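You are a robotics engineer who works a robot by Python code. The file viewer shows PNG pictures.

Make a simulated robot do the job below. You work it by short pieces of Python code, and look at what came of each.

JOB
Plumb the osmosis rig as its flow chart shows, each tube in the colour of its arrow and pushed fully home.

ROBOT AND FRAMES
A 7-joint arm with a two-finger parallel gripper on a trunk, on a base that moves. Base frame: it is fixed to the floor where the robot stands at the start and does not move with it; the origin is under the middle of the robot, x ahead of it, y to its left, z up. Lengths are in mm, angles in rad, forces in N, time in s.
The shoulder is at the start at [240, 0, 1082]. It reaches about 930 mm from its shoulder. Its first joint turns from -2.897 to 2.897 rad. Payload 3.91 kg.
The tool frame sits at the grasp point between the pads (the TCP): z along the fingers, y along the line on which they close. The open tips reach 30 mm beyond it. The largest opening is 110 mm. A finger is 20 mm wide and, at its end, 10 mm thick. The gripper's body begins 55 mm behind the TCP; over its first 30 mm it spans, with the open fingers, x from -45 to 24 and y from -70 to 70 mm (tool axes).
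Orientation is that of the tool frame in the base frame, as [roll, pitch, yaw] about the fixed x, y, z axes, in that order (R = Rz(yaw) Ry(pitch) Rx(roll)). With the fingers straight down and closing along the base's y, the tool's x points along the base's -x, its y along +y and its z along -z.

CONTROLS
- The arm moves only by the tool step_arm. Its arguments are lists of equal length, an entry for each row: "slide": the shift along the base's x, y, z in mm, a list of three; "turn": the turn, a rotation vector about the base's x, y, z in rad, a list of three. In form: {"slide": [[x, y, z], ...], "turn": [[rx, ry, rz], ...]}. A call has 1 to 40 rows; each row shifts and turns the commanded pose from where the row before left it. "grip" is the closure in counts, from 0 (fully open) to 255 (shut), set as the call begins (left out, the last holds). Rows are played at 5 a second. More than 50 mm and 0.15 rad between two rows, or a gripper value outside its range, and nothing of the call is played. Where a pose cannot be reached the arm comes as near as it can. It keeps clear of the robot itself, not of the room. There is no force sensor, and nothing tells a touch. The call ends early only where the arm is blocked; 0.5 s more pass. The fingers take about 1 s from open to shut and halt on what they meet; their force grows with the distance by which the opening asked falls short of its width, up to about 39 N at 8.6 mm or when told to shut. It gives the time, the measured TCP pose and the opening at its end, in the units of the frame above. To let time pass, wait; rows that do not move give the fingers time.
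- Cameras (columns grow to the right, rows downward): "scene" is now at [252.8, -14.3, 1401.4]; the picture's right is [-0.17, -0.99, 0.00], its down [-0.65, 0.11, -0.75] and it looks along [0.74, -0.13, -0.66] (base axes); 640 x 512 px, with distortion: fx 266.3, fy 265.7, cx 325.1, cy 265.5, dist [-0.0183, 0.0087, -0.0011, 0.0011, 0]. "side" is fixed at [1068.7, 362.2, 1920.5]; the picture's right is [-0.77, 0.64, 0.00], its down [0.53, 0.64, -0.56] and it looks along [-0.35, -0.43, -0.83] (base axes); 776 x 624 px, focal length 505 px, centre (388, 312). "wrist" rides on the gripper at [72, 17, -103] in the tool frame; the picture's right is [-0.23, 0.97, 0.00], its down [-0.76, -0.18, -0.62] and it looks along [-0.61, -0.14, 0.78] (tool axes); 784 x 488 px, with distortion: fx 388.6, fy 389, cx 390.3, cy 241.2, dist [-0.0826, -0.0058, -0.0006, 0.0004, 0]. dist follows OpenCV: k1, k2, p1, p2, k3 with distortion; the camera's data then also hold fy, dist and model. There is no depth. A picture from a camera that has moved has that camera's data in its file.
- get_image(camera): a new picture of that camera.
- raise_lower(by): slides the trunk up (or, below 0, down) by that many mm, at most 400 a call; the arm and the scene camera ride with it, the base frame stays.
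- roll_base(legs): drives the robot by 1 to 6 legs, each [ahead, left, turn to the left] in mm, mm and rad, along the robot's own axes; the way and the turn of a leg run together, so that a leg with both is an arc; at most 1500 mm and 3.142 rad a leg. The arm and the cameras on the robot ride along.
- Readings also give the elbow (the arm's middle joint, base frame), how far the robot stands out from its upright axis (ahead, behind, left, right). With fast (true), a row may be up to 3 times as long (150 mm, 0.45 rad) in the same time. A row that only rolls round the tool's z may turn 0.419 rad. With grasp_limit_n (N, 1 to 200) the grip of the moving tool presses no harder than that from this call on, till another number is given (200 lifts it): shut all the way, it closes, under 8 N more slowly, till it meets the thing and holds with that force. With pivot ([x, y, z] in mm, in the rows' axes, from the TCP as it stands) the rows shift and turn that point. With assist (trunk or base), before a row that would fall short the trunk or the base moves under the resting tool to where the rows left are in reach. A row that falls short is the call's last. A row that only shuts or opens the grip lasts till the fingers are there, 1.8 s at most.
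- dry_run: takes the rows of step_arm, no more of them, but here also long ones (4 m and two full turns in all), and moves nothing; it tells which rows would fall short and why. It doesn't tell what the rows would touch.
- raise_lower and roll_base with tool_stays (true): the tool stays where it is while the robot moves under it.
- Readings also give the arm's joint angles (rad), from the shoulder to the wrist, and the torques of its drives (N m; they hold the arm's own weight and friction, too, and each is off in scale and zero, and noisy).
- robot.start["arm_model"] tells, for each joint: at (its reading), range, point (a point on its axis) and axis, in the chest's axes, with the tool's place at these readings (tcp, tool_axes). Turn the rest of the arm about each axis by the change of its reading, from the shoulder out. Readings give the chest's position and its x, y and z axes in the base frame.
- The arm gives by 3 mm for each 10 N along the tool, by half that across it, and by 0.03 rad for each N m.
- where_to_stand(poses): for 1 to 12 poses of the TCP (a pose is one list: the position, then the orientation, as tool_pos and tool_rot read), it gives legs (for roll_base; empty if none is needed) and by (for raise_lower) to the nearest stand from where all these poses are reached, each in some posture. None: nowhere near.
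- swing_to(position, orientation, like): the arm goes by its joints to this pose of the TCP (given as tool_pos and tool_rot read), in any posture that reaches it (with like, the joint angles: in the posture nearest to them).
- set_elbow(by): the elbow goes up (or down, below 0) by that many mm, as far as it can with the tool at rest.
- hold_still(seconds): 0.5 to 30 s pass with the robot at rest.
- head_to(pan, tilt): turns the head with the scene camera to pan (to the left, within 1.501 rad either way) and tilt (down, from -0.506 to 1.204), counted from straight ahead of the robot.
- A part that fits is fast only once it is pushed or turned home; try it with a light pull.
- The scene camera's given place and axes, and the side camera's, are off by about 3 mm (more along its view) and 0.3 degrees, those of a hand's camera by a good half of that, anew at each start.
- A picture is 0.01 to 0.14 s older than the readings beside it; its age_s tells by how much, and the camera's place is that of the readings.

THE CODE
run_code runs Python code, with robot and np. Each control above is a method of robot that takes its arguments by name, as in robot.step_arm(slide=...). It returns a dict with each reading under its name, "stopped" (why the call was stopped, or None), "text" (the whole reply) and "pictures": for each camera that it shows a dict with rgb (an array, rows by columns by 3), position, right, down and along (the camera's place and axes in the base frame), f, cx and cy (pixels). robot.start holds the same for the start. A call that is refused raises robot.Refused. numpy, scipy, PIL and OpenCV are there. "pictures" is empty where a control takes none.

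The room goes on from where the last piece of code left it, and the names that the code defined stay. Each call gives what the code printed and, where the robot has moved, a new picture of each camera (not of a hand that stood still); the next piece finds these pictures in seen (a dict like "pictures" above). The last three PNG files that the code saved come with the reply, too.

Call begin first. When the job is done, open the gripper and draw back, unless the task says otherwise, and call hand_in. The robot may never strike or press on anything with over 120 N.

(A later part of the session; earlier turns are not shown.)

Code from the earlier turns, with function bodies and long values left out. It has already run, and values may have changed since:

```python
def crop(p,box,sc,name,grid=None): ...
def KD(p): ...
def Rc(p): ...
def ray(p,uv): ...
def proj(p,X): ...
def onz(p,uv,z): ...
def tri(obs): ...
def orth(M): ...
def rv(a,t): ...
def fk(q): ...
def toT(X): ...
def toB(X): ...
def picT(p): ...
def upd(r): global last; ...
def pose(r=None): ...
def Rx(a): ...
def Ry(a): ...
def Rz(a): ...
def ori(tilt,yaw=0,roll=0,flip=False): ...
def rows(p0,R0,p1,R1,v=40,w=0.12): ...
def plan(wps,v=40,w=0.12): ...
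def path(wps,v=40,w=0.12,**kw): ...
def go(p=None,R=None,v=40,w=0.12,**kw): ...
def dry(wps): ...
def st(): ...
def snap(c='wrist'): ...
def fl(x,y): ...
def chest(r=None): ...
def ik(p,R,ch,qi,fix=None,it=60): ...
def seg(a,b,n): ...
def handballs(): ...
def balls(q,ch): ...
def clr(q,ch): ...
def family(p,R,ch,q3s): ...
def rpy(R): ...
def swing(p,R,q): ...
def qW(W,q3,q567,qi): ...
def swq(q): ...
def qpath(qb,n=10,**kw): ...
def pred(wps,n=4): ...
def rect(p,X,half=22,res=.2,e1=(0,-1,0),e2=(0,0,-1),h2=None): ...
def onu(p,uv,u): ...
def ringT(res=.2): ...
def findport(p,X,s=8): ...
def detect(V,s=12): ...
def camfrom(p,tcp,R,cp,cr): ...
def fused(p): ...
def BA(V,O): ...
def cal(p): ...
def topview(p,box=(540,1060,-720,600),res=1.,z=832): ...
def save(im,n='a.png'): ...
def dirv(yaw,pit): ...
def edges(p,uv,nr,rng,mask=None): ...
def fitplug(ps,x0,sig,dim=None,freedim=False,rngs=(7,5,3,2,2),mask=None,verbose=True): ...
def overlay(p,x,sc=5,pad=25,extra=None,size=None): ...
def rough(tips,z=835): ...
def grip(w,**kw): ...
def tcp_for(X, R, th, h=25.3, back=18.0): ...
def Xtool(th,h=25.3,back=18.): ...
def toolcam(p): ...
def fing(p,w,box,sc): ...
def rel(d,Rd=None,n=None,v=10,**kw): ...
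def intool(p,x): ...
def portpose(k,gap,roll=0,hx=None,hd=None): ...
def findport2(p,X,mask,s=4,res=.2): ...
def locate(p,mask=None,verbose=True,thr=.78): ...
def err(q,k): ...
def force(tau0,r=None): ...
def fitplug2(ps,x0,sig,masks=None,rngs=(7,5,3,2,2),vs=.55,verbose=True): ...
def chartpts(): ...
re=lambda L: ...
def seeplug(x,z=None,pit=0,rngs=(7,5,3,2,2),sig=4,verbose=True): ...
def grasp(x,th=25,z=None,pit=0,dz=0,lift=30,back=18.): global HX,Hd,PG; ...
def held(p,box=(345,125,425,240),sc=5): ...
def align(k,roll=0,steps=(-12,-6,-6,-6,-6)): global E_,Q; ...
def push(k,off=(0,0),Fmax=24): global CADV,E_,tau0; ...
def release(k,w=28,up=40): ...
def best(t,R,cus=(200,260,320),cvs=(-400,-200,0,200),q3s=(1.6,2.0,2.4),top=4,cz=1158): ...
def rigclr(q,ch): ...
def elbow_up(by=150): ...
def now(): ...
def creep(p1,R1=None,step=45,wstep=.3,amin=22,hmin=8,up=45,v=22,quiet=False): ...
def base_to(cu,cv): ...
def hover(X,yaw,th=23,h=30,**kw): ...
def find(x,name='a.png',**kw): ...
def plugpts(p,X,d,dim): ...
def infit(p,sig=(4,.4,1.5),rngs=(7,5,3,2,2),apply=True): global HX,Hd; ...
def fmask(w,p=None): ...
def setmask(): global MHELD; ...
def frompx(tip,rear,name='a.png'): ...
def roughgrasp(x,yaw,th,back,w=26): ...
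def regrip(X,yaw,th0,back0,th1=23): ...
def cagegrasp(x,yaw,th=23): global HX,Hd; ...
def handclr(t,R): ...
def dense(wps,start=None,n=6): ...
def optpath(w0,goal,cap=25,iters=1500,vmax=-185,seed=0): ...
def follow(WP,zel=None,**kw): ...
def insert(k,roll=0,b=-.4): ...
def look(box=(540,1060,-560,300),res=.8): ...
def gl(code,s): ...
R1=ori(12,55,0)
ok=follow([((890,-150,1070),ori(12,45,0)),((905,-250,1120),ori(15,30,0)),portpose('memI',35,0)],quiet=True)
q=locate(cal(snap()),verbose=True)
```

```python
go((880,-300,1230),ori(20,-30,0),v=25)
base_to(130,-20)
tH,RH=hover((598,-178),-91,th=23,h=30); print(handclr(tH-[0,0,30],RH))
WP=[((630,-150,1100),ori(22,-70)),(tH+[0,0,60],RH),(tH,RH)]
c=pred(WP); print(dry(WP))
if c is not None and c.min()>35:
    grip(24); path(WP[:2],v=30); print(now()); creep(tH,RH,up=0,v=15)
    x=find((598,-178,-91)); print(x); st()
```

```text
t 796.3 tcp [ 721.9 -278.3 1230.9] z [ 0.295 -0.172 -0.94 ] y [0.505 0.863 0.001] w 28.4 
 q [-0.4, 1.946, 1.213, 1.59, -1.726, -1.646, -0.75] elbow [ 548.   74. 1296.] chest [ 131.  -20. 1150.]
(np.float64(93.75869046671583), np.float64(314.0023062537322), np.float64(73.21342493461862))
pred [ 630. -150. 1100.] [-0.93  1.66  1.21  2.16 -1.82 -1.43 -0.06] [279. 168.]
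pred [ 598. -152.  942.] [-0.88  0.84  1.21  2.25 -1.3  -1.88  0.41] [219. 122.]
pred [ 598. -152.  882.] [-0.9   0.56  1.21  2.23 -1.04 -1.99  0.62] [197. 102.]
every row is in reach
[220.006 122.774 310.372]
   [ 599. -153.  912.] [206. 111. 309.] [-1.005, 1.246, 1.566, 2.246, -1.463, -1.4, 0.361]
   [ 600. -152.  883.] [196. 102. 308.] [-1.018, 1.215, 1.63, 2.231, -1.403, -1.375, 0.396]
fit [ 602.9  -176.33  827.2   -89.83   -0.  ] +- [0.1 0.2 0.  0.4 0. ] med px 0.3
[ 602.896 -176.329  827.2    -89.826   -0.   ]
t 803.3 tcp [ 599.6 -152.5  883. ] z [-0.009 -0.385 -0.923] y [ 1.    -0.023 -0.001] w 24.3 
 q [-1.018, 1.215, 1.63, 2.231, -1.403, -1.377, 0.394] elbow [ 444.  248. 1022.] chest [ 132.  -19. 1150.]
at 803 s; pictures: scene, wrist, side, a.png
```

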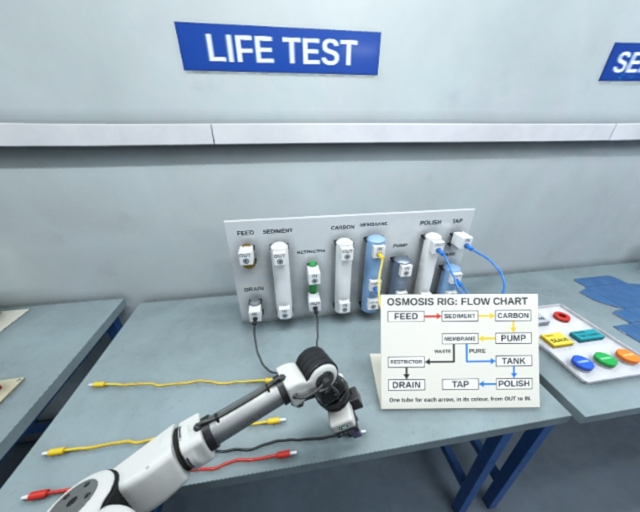

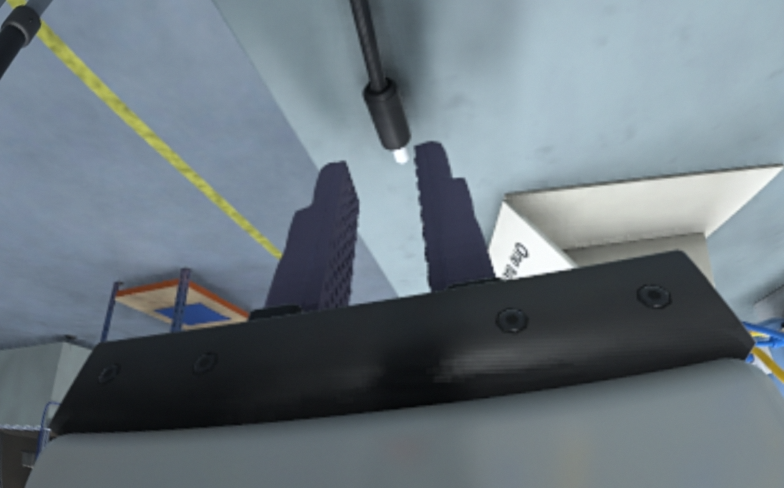

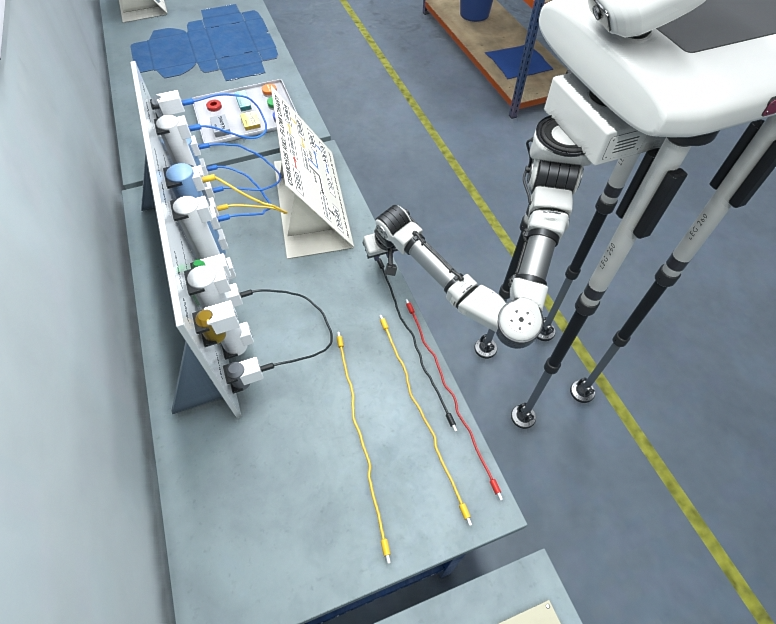

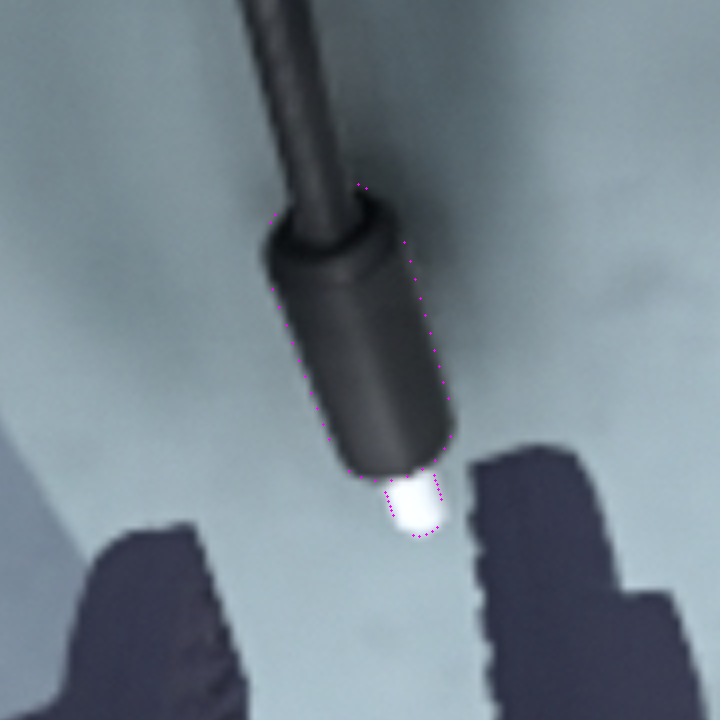

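```python
grasp(x,th=23,dz=-.3,lift=25,back=18); setmask(); st()
for roll in (-50,-56,-62,-68,-74): print(roll,[np.round(handclr(*portpose('memW',g_,roll)),0) for g_ in (45,35,27,15,0)])
WP=[((620,-60,1000),ori(20,-88,10)),((640,40,1200),ori(20,-85,30)),((650,60,1385),ori(20,-85,45))]
print(pred(WP),dry(WP))
```

```text
fit [ 602.91 -176.33  827.2   -89.78   -0.  ] +- [0.1 0.2 0.  0.4 0. ] med px 0.3
fit [ 601.55 -178.46  827.2   -89.82    0.  ] +- [0.1 0.2 0.  0.3 0. ] med px 0.22
fit [ 601.12 -175.25  827.2   -90.11   -0.  ] +- [0.1 0.2 0.  0.3 0. ] med px 0.23
in tool [-12.041   0.351  30.991] [-0.92  -0.008  0.393] tcp [ 600.593 -152.005  850.972]
width 12.2
t 807.1 tcp [ 603.5 -153.7  876.4] z [ 0.006 -0.393 -0.919] y [1.    0.005 0.004] w 12.2 
 q [-1.026, 1.192, 1.642, 2.222, -1.372, -1.367, 0.384] elbow [ 434.  247. 1014.] chest [ 132.  -19. 1150.]
-50 [array([40., 37., 75.]), array([45., 27., 75.]), array([50., 19., 75.]), array([57.,  7., 75.]), array([68., -8., 75.])]
-56 [array([51., 37., 64.]), array([56., 27., 64.]), array([61., 19., 64.]), array([68.,  7., 64.]), array([79., -8., 64.])]
-62 [array([61., 37., 53.]), array([67., 27., 53.]), array([72., 19., 53.]), array([79.,  7., 53.]), array([89., -8., 53.])]
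-68 [array([66., 37., 43.]), array([74., 27., 43.]), array([81., 19., 43.]), array([89.,  7., 43.]), array([99., -8., 43.])]
-74 [array([70., 37., 32.]), array([79., 27., 32.]), array([86., 19., 32.]), array([96.,  7., 32.]), array([101.,  -8.,  32.])]
pred [ 620.  -60. 1000.] [-1.25  2.01  1.64  2.31 -1.9  -0.85  0.59] [222. 127.]
pred [ 640.   40. 1200.] [-1.66  2.02  1.12  2.19 -2.11 -1.03  0.89] [350. 251.]
pred [ 650.   60. 1385.] [-1.66  2.1   0.83  1.88 -2.19 -1.17  1.02] [504. 402.]
[221.925 127.033] every row is in reach
at 807 s; pictures: scene, wrist, side, g.png
```

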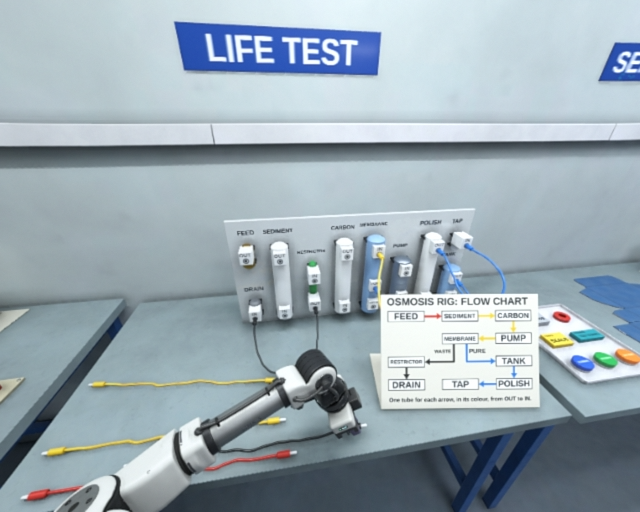

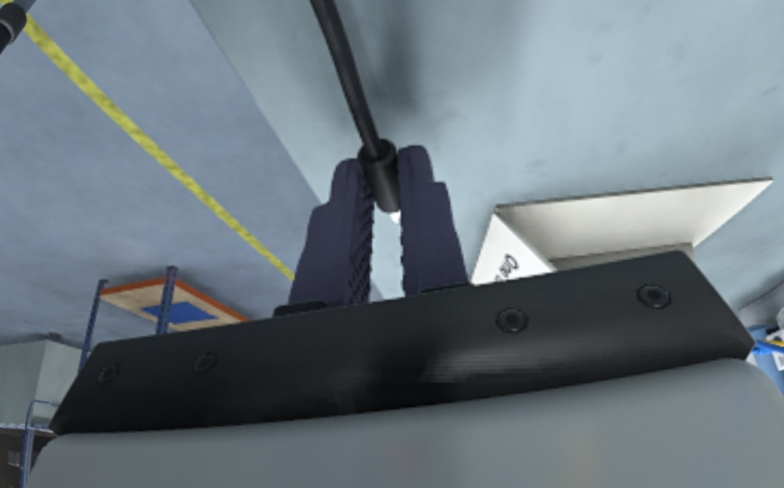

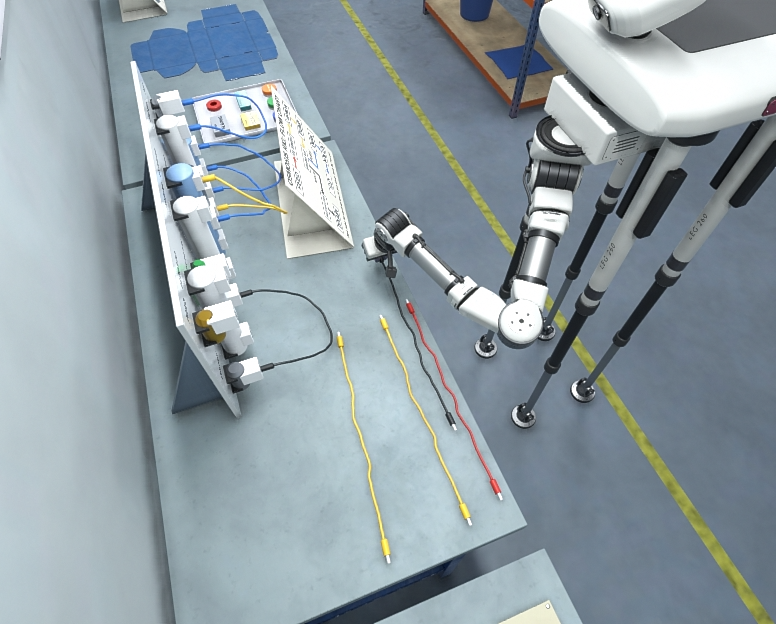

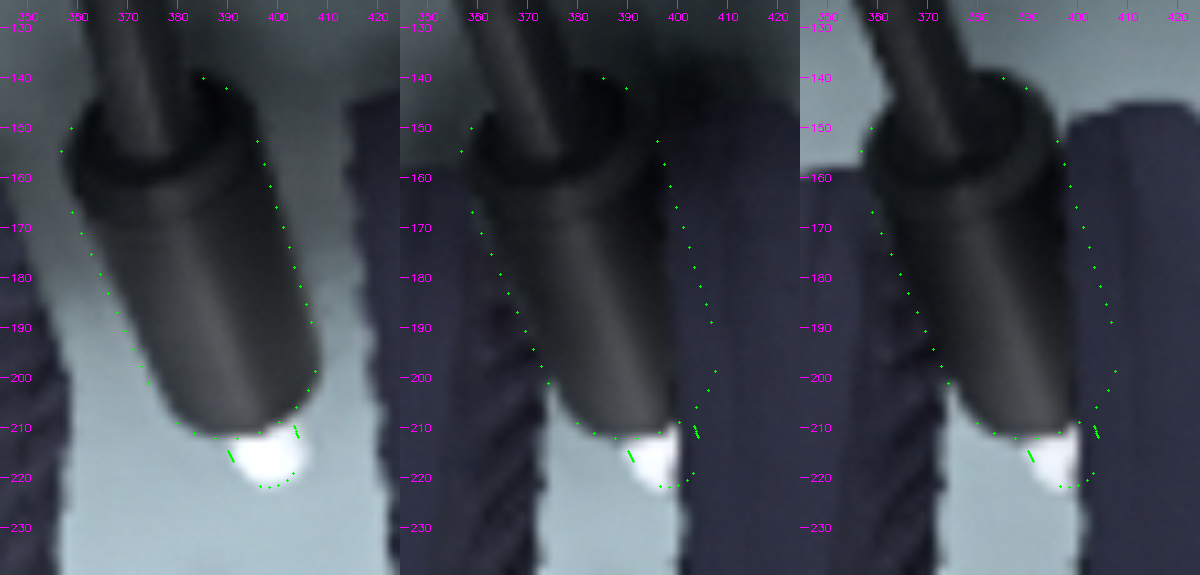

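```python
path(WP,v=22,w=.08); upd(robot.hold_still(seconds=2)); a,sd=look((540,1060,-400,460)); st()
```

```text
t 815.1 tcp [ 648.3   61.6 1386.7] z [ 0.689 -0.282 -0.667] y [0.707 0.061 0.705] w 12.2 
 q [-1.286, 1.787, 0.611, 1.871, -1.806, -1.599, 0.829] elbow [ 350.  304. 1257.] chest [ 132.  -19. 1150.]
at 815 s; pictures: scene, wrist, side, a.png
```

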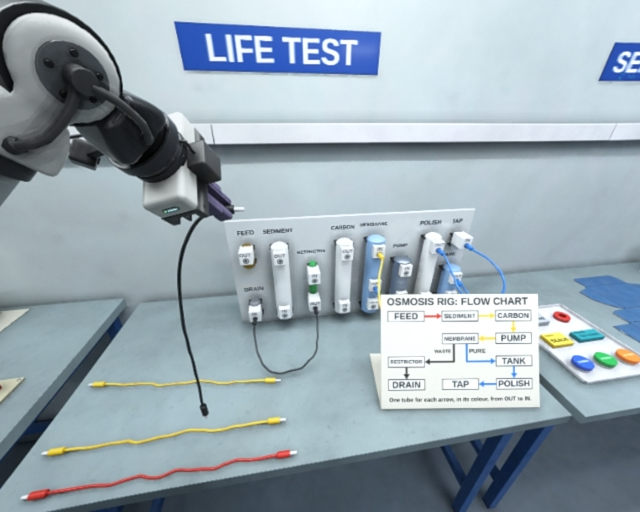

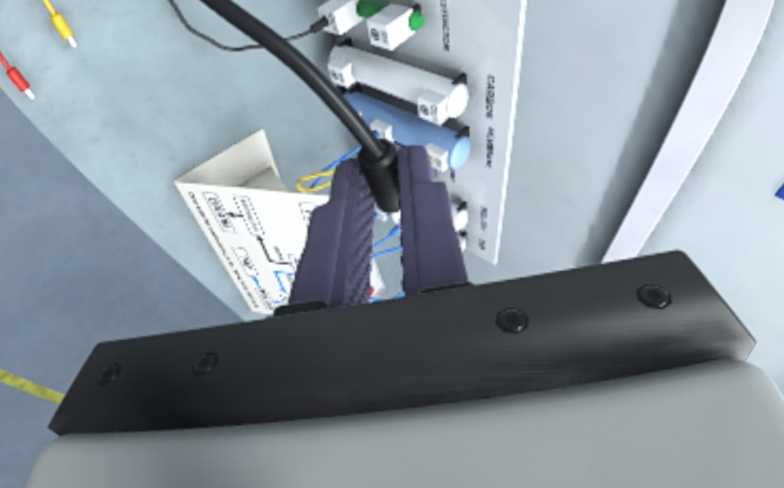

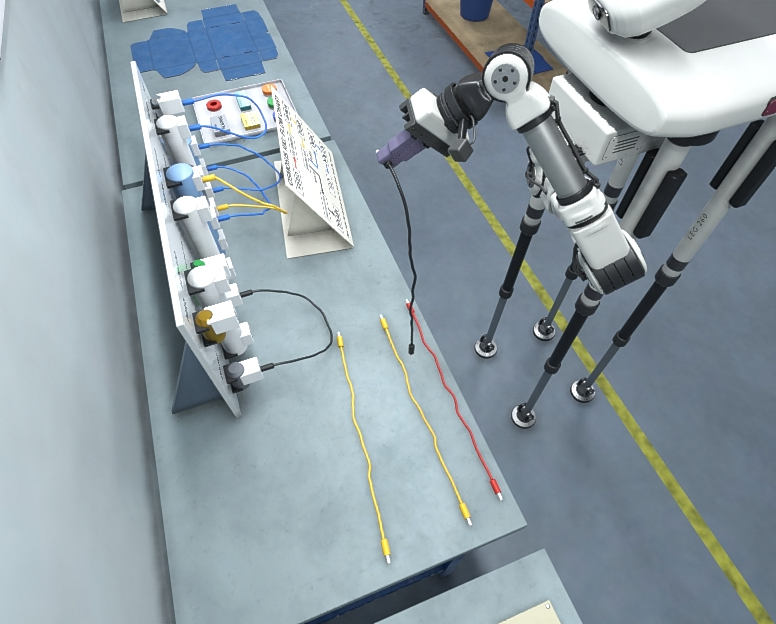

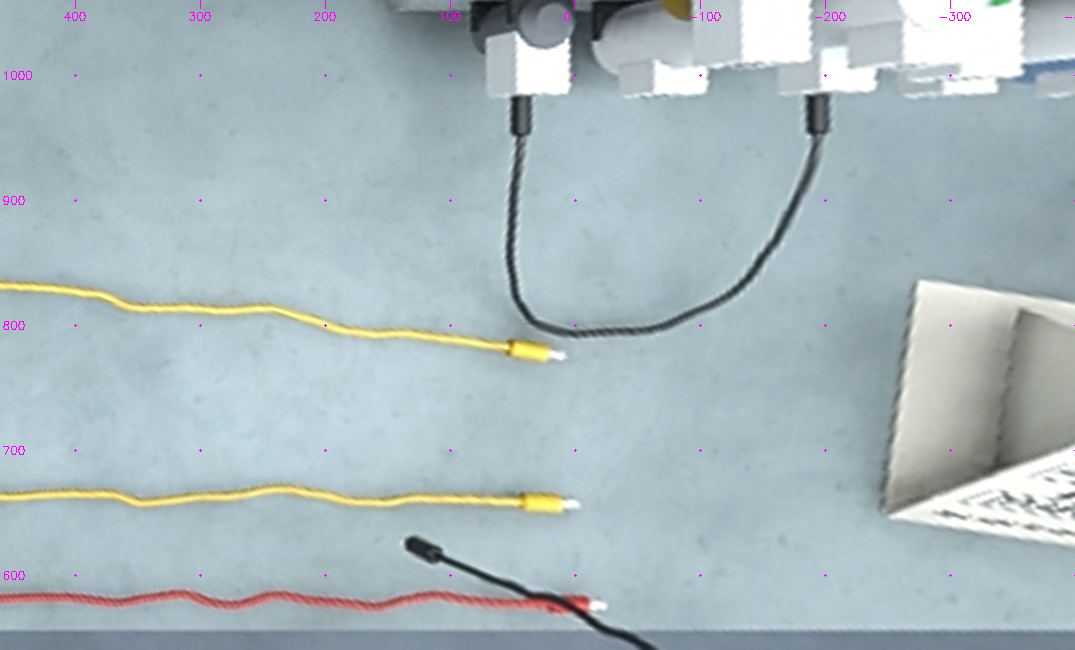

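```python
base_to(290,-42)
WP=[((740,20,1370),ori(20,-85,38)),((740,20,1322),ori(20,-85,36))]
print(dry(WP+[((740,20,1309),None),((750,-90,1296),None)]))
path(WP,v=10,w=.08); upd(robot.hold_still(seconds=4)); go((740,20,1311),v=4)
a,sd=look((600,900,-150,250),.4); st()
e_=proj(a,[740,125,845]).astype(int); save(crop(a,(e_[0]-50,e_[1]-50,e_[0]+50,e_[1]+50),6,None,10),'b.png')
```

```text
t 818.8 tcp [ 808.8   37.5 1386.5] z [ 0.689 -0.284 -0.667] y [0.707 0.06  0.705] w 12.2 
 q [-1.288, 1.787, 0.611, 1.871, -1.806, -1.597, 0.829] elbow [ 510.  282. 1255.] chest [ 291.  -43. 1150.]
every row is in reach
t 827.5 tcp [ 738.9   20.6 1310.5] z [ 0.58  -0.291 -0.761] y [0.806 0.072 0.587] w 12.2 
 q [-1.379, 1.674, 0.59, 2.131, -1.93, -1.665, 0.656] elbow [ 480.  299. 1216.] chest [ 293.  -44. 1151.]
at 828 s; pictures: scene, wrist, side, a.png, b.png
```

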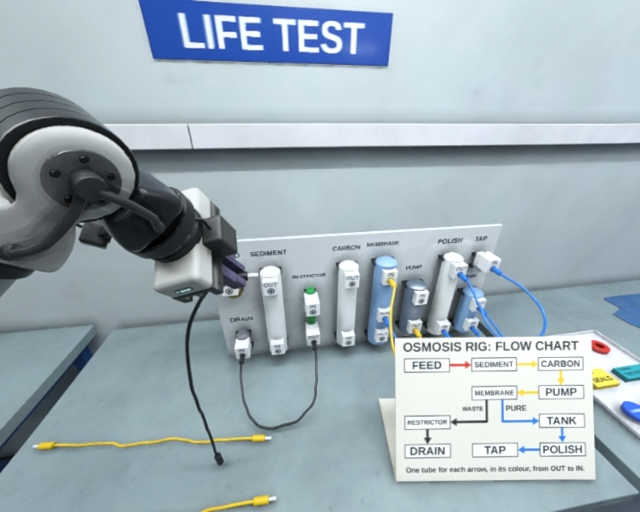

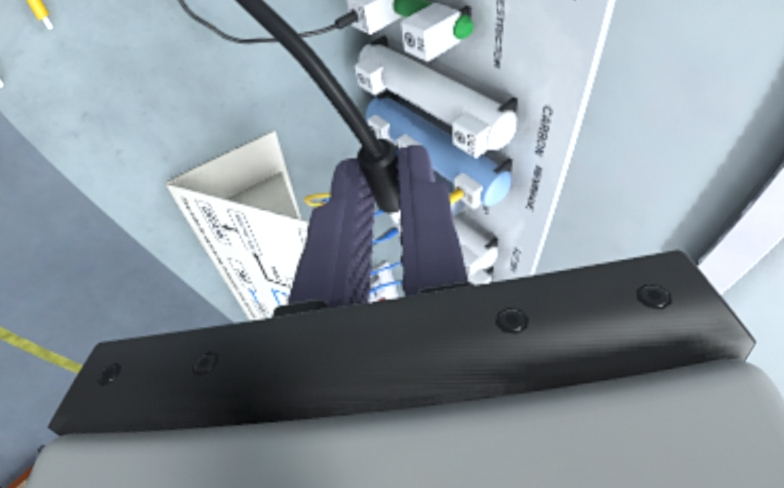

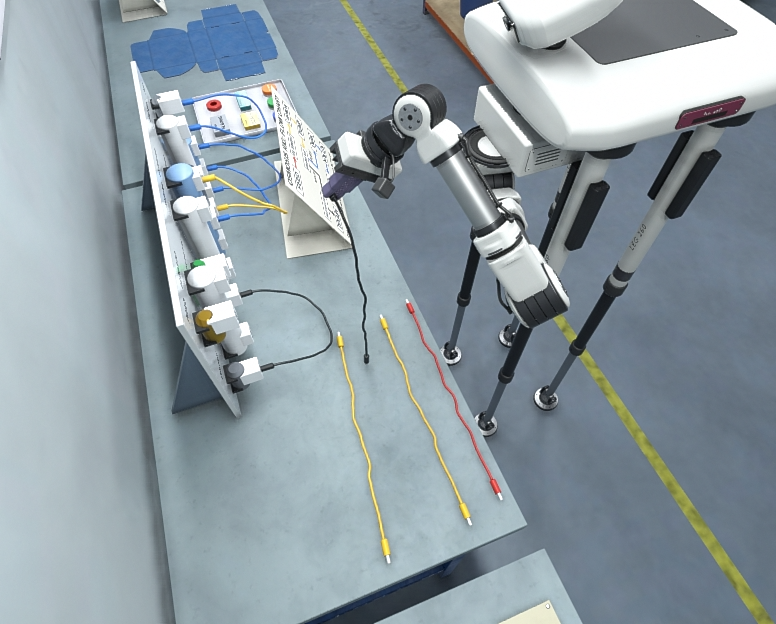

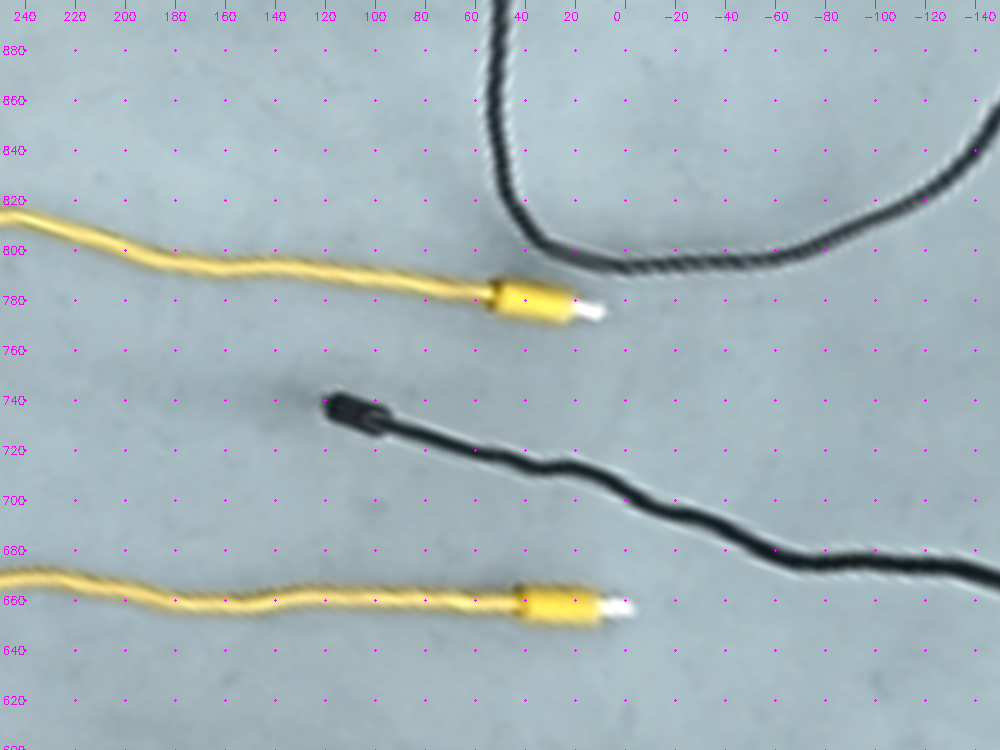

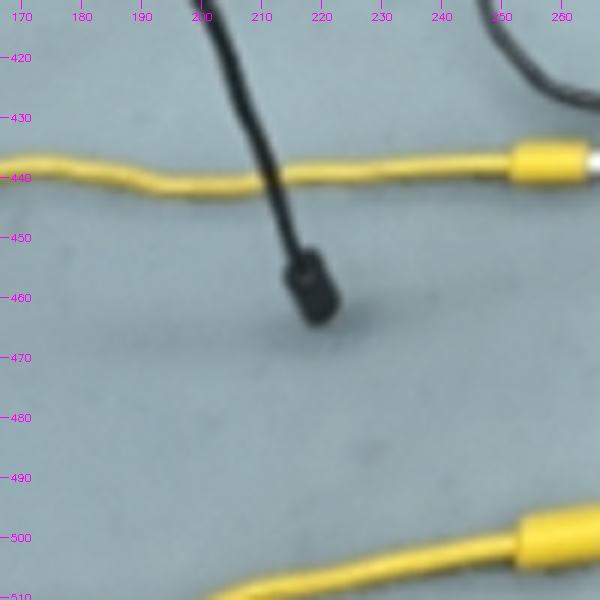

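```python
path([((744,-30,1305),ori(20,-85,36)),((752,-88,1293),ori(20,-85,35))],v=9,w=.08)
a,sd=look((600,900,-150,250),.4); st()
e_=proj(a,[745,60,835]).astype(int); save(crop(a,(e_[0]-50,e_[1]-50,e_[0]+50,min(512,e_[1]+50)),6,None,10),'b.png')
```

```text
t 831.1 tcp [ 751.5  -87.9 1293.1] z [ 0.569 -0.295 -0.768] y [0.815 0.077 0.575] w 12.2 
 q [-1.216, 1.834, 0.698, 2.199, -1.883, -1.527, 0.386] elbow [ 535.  270. 1269.] chest [ 291.  -43. 1149.]
at 831 s; pictures: scene, wrist, side, a.png, b.png
```

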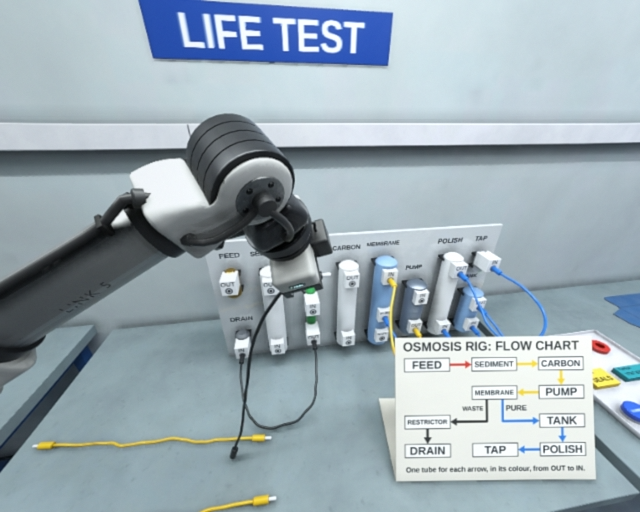

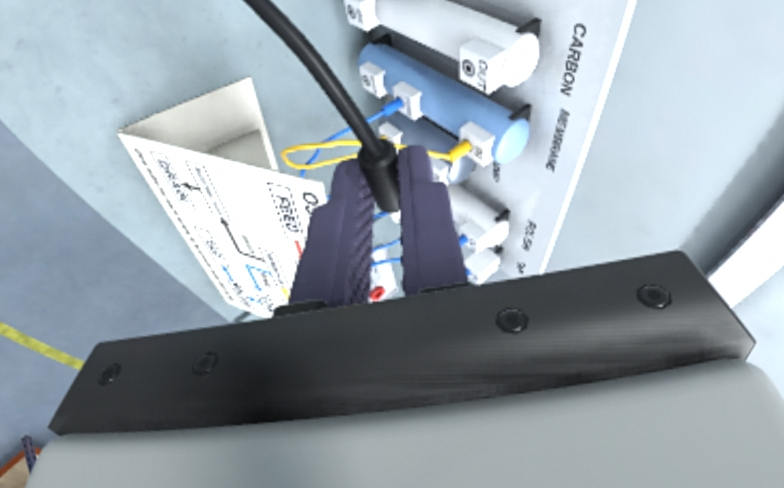

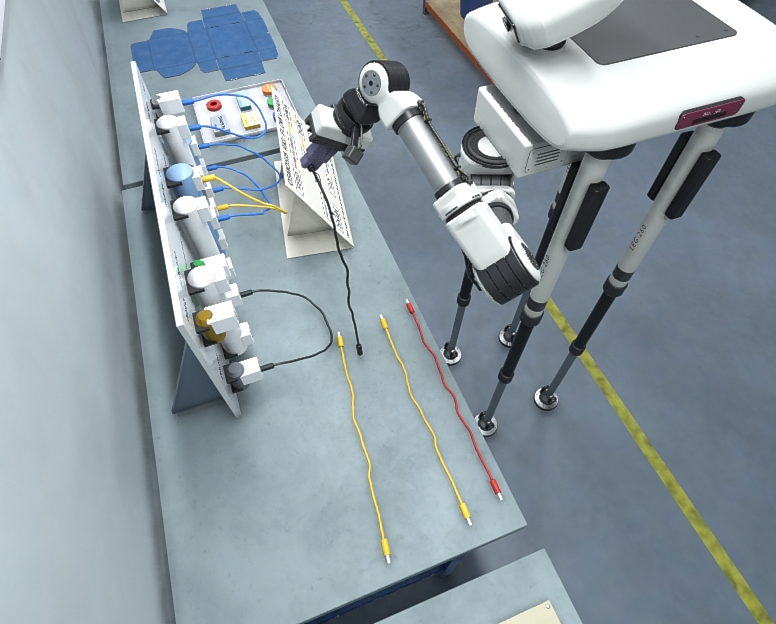

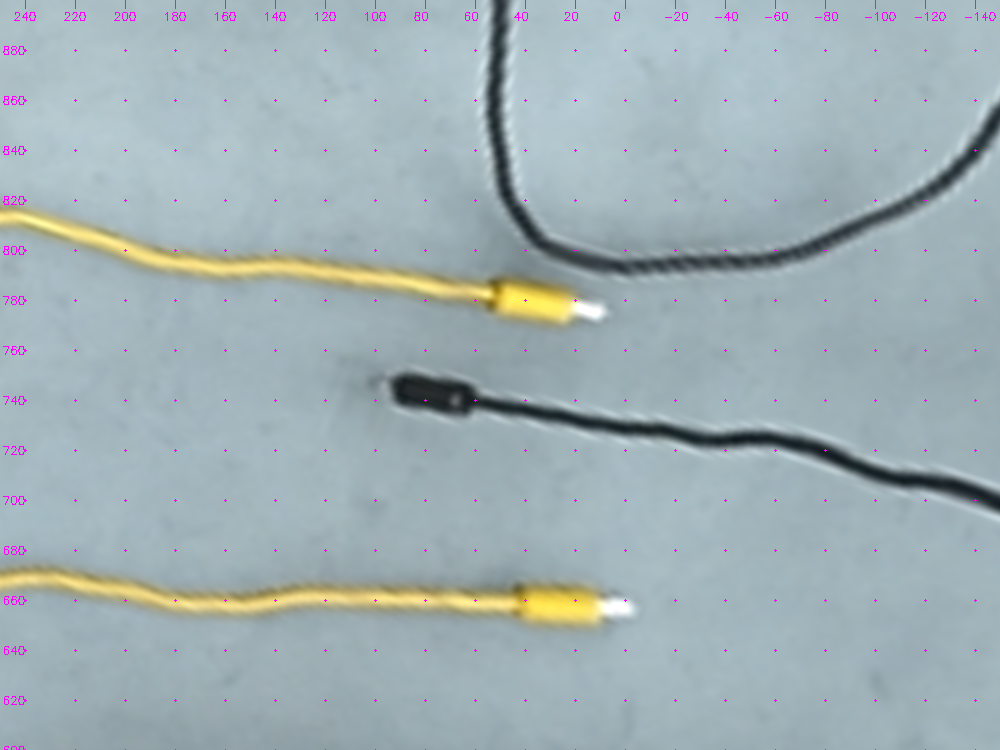

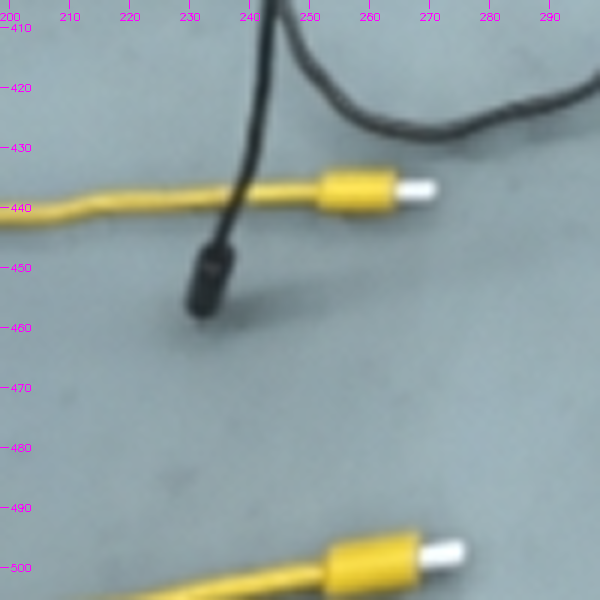

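```python
path([((768,-135,1260),ori(20,-85,30)),((835,-190,1170),ori(20,-80,10))],v=12,w=.08)
a,sd=look((560,1000,-300,200),.5); st(); print(now())
g=portpose('memW',35,-56); print(g[0])
WP=optpath([[865,-215,1080,22,-60,-15],[880,-240,1000,24,-35,-38],[895,-270,945,24,-12,-52]],g,cap=35)
pred(WP); best(*g,cus=(290,),cvs=(-140,-42,60),q3s=(.8,1.2,1.6,2.0),top=12)
```

```text
t 835.0 tcp [ 836.3 -191.9 1171.1] z [ 0.221 -0.307 -0.926] y [0.97  0.168 0.176] w 12.2 
 q [-0.843, 1.855, 1.182, 1.96, -1.883, -1.431, 0.204] elbow [ 643.  186. 1263.] chest [ 292.  -44. 1150.]
[250.19  137.173 162.075]
[ 924.279 -308.61   913.363]
[[ 865. -215. 1080.   22.  -60.  -15.]
 [ 880. -240. 1000.   24.  -35.  -38.]
 [ 892. -270.  945.   24.  -13.  -52.]] [121. 106.  70.  49.  41.  39.  37.  37.  37.  39.  42.  45.  49.  53.  57.  55.  50.  42.  35.  27.]
pred [ 865. -215. 1080.] [-0.69  1.46  1.18  1.82 -1.77 -1.57 -0.16] [181.  67.]
pred [ 880. -240. 1000.] [-0.73  1.09  1.18  1.85 -1.59 -1.39 -0.54] [141.  42.]
pred [ 892. -270.  945.] [-0.76  0.76  1.18  1.94 -1.25 -1.22 -0.83] [113.  48.]
pred [ 924. -309.  913.] [-0.66  0.67  1.18  1.88 -0.98 -1.05 -1.02] [80. 56.]
    [80. 56.] 290 60 [-0.37  1.65  2.    1.73 -0.5  -0.25 -2.52]
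    [80. 56.] 290 -42 [-0.63  1.65  2.    1.86 -0.71 -0.16 -2.19]
    [80. 56.] 290 -140 [-0.86  1.65  2.    1.91 -1.85 -0.12 -0.94]
    [80. 56.] 290 60 [-0.47  1.18  1.6   1.73 -0.92 -0.6  -1.61]
    [80. 56.] 290 60 [-0.39  0.78  1.2   1.73 -0.85 -0.92 -1.24]
    [80. 56.] 290 -140 [-0.99  1.08  1.6   1.91 -1.37 -0.7  -1.  ]
    [80. 56.] 290 -42 [-0.66  0.67  1.2   1.86 -0.98 -1.03 -1.02]
    [80. 56.] 290 -42 [-0.4   0.46  0.8   1.86 -0.87 -1.23 -0.85]
    [80. 56.] 290 -140 [-0.63  0.42  0.8   1.91 -1.01 -1.35 -0.7 ]
    [80. 56.] 290 -42 [-0.75  1.11  1.6   1.86 -1.12 -0.64 -1.31]
    [80. 56.] 290 -140 [-0.89  0.63  1.2   1.91 -1.15 -1.13 -0.82]
    [80. 56.] 290 60 [-0.17  0.56  0.8   1.73 -0.74 -1.1  -1.02]
at 835 s; pictures: scene, wrist, side, a.png
```

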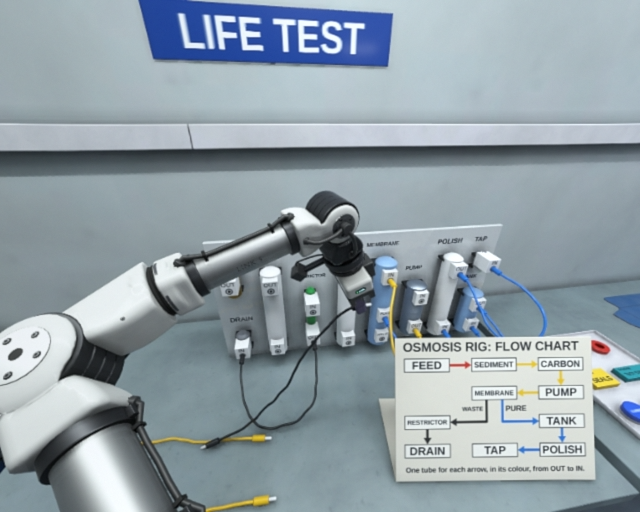

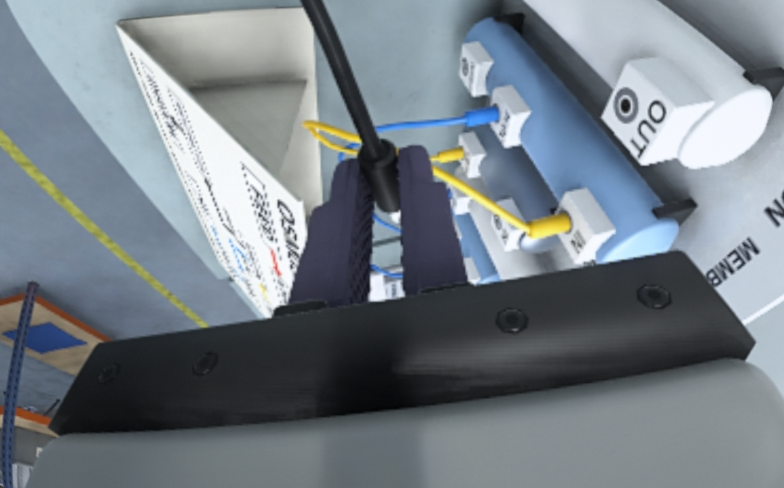

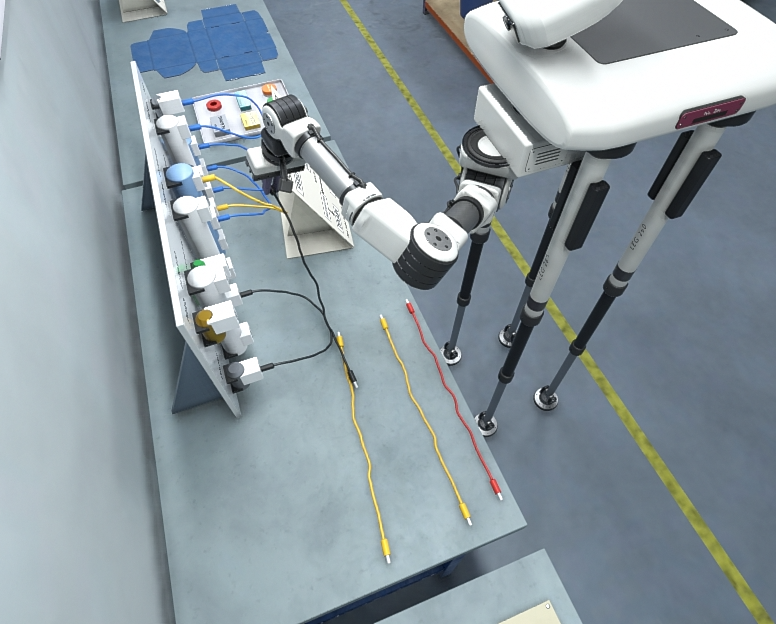

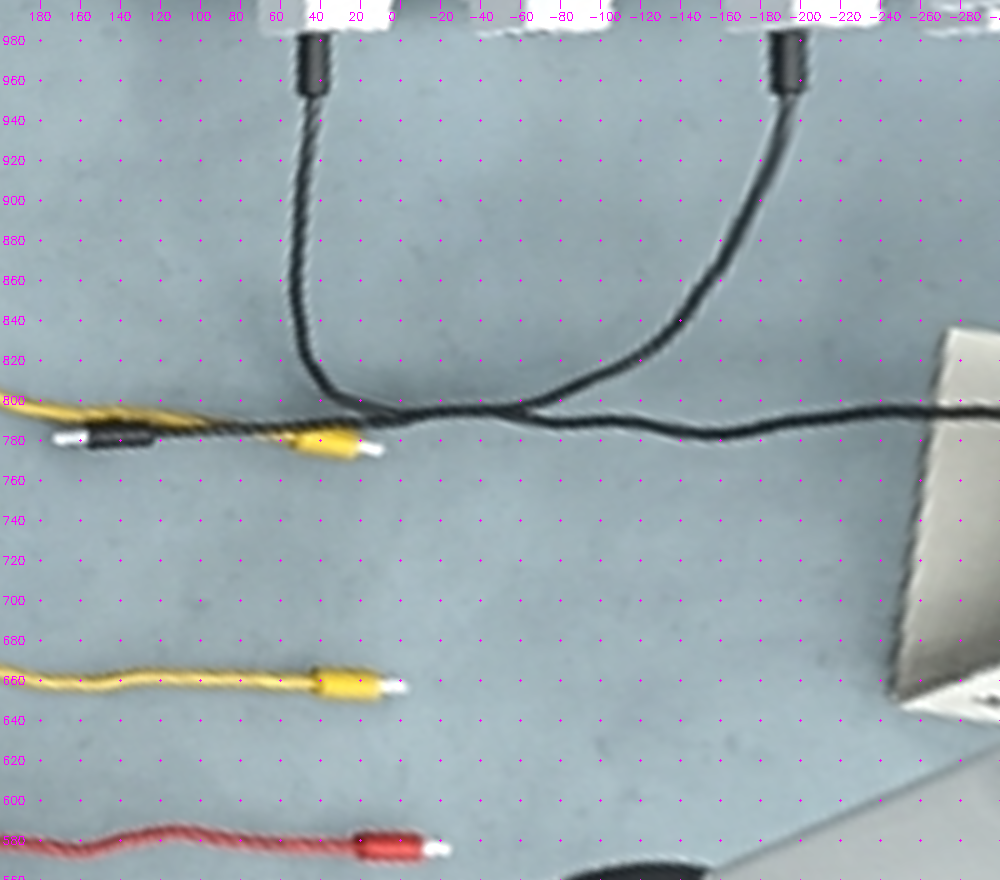

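```python
ok=follow(WP[:3],zel=1030)
a,sd=look((560,1000,-300,200),.5); st(); print(now())
```

```text
[ 846. -199. 1139.] [225. 112. 140.] [-0.812, 1.806, 1.253, 1.913, -1.918, -1.398, 0.108]
   [ 856. -206. 1110.] [202.  88.  49.] [-0.78, 1.747, 1.311, 1.866, -1.939, -1.377, 0.007]
   [ 864. -215. 1083.] [183.  69.  36.] [-0.763, 1.707, 1.37, 1.82, -1.983, -1.328, -0.086]
   [ 872. -227. 1039.] [155.  44.  30.] [-0.785, 1.571, 1.445, 1.838, -1.936, -1.171, -0.279]
   [ 878. -240. 1000.] [140.  45.  34.] [-0.82, 1.449, 1.503, 1.854, -1.897, -1.016, -0.468]
   [ 888. -254.  973.] [126.  54.  40.] [-0.845, 1.391, 1.574, 1.892, -1.796, -0.82, -0.651]
   [ 890. -272.  947.] [110.  64.  54.] [-0.853, 1.36, 1.677, 1.941, -1.592, -0.609, -0.953]
t 844.1 tcp [ 890.  -271.9  946.8] z [ 0.23  -0.789 -0.57 ] y [ 0.134  0.606 -0.784] w 12.2 
 q [-0.862, 1.21, 1.573, 1.941, -1.496, -0.763, -0.946] elbow [ 642.  186. 1029.] chest [ 292.  -43. 1156.]
[110.334  64.528  54.233]
at 844 s; pictures: scene, wrist, side, a.png
```

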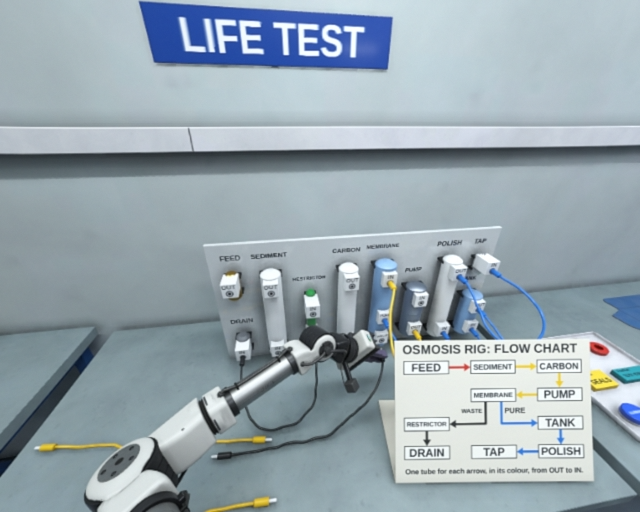

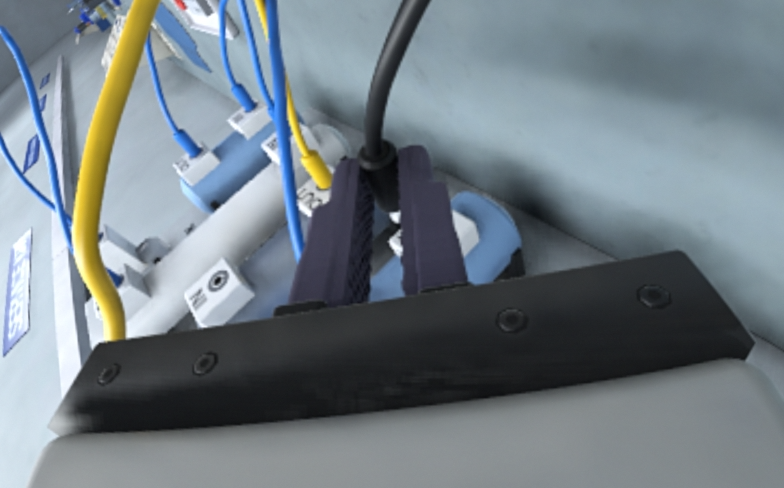

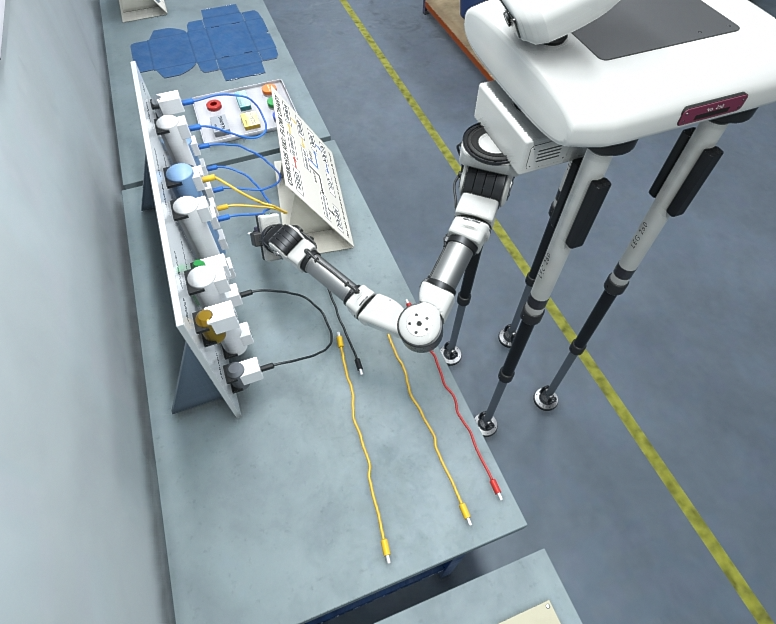

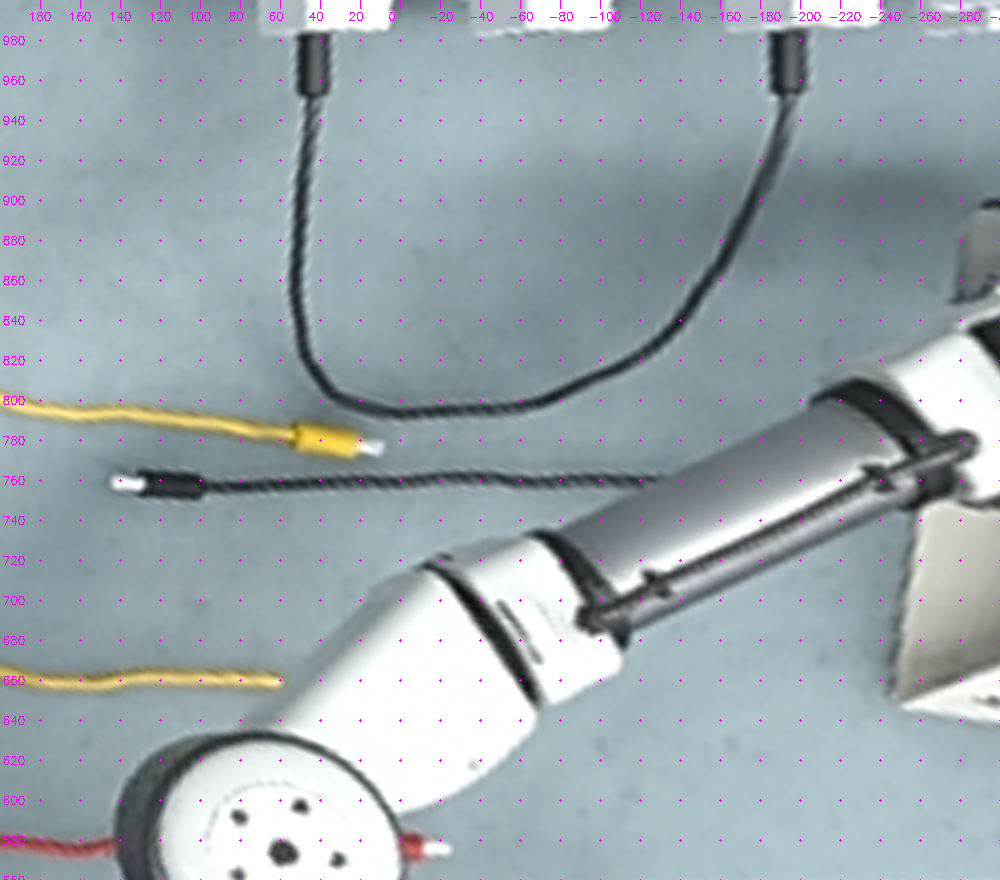

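```python
ok=follow([portpose('memW',55,-59),portpose('memW',32,-60)],zel=1000)
st(); q=locate(cal(snap()),verbose=True); print(err(q,'memW')); infit(q,apply=False); save(held(q),'g.png')
```

```text
[ 898. -292.  928.] [94. 53. 57.] [-0.84, 1.145, 1.606, 1.939, -1.306, -0.677, -1.133]
   [ 902. -305.  913.] [79. 48. 61.] [-0.829, 1.058, 1.625, 1.941, -1.08, -0.625, -1.332]
   [ 927. -308.  914.] [90. 64. 37.] [-0.784, 1.072, 1.599, 1.854, -1.164, -0.588, -1.251]
t 847.0 tcp [ 927.4 -307.9  913.8] z [ 0.399 -0.794 -0.458] y [ 0.     0.5   -0.866] w 12.2 
 q [-0.784, 1.072, 1.599, 1.854, -1.164, -0.588, -1.251] elbow [643. 153. 984.] chest [ 292.  -43. 1157.]
 loc [('pumI', np.float64(0.96), np.float64(1.0), [1.8, 0.6]), ('memW', np.float64(0.99), np.float64(0.2), [1.6, 1.4])] corr [-0.7 -1.  -1.1 -0.4  0.4 -0.1] res 0.9
(array([-17.466,  -0.693,   1.394]), array([0.261, 0.259]))
infit slide,lift,pitch,y [-0.13  0.03 -0.92 -0.21] n [6, 6, 5, 3, 4] med 0.75
at 847 s; pictures: scene, wrist, side, g.png
```

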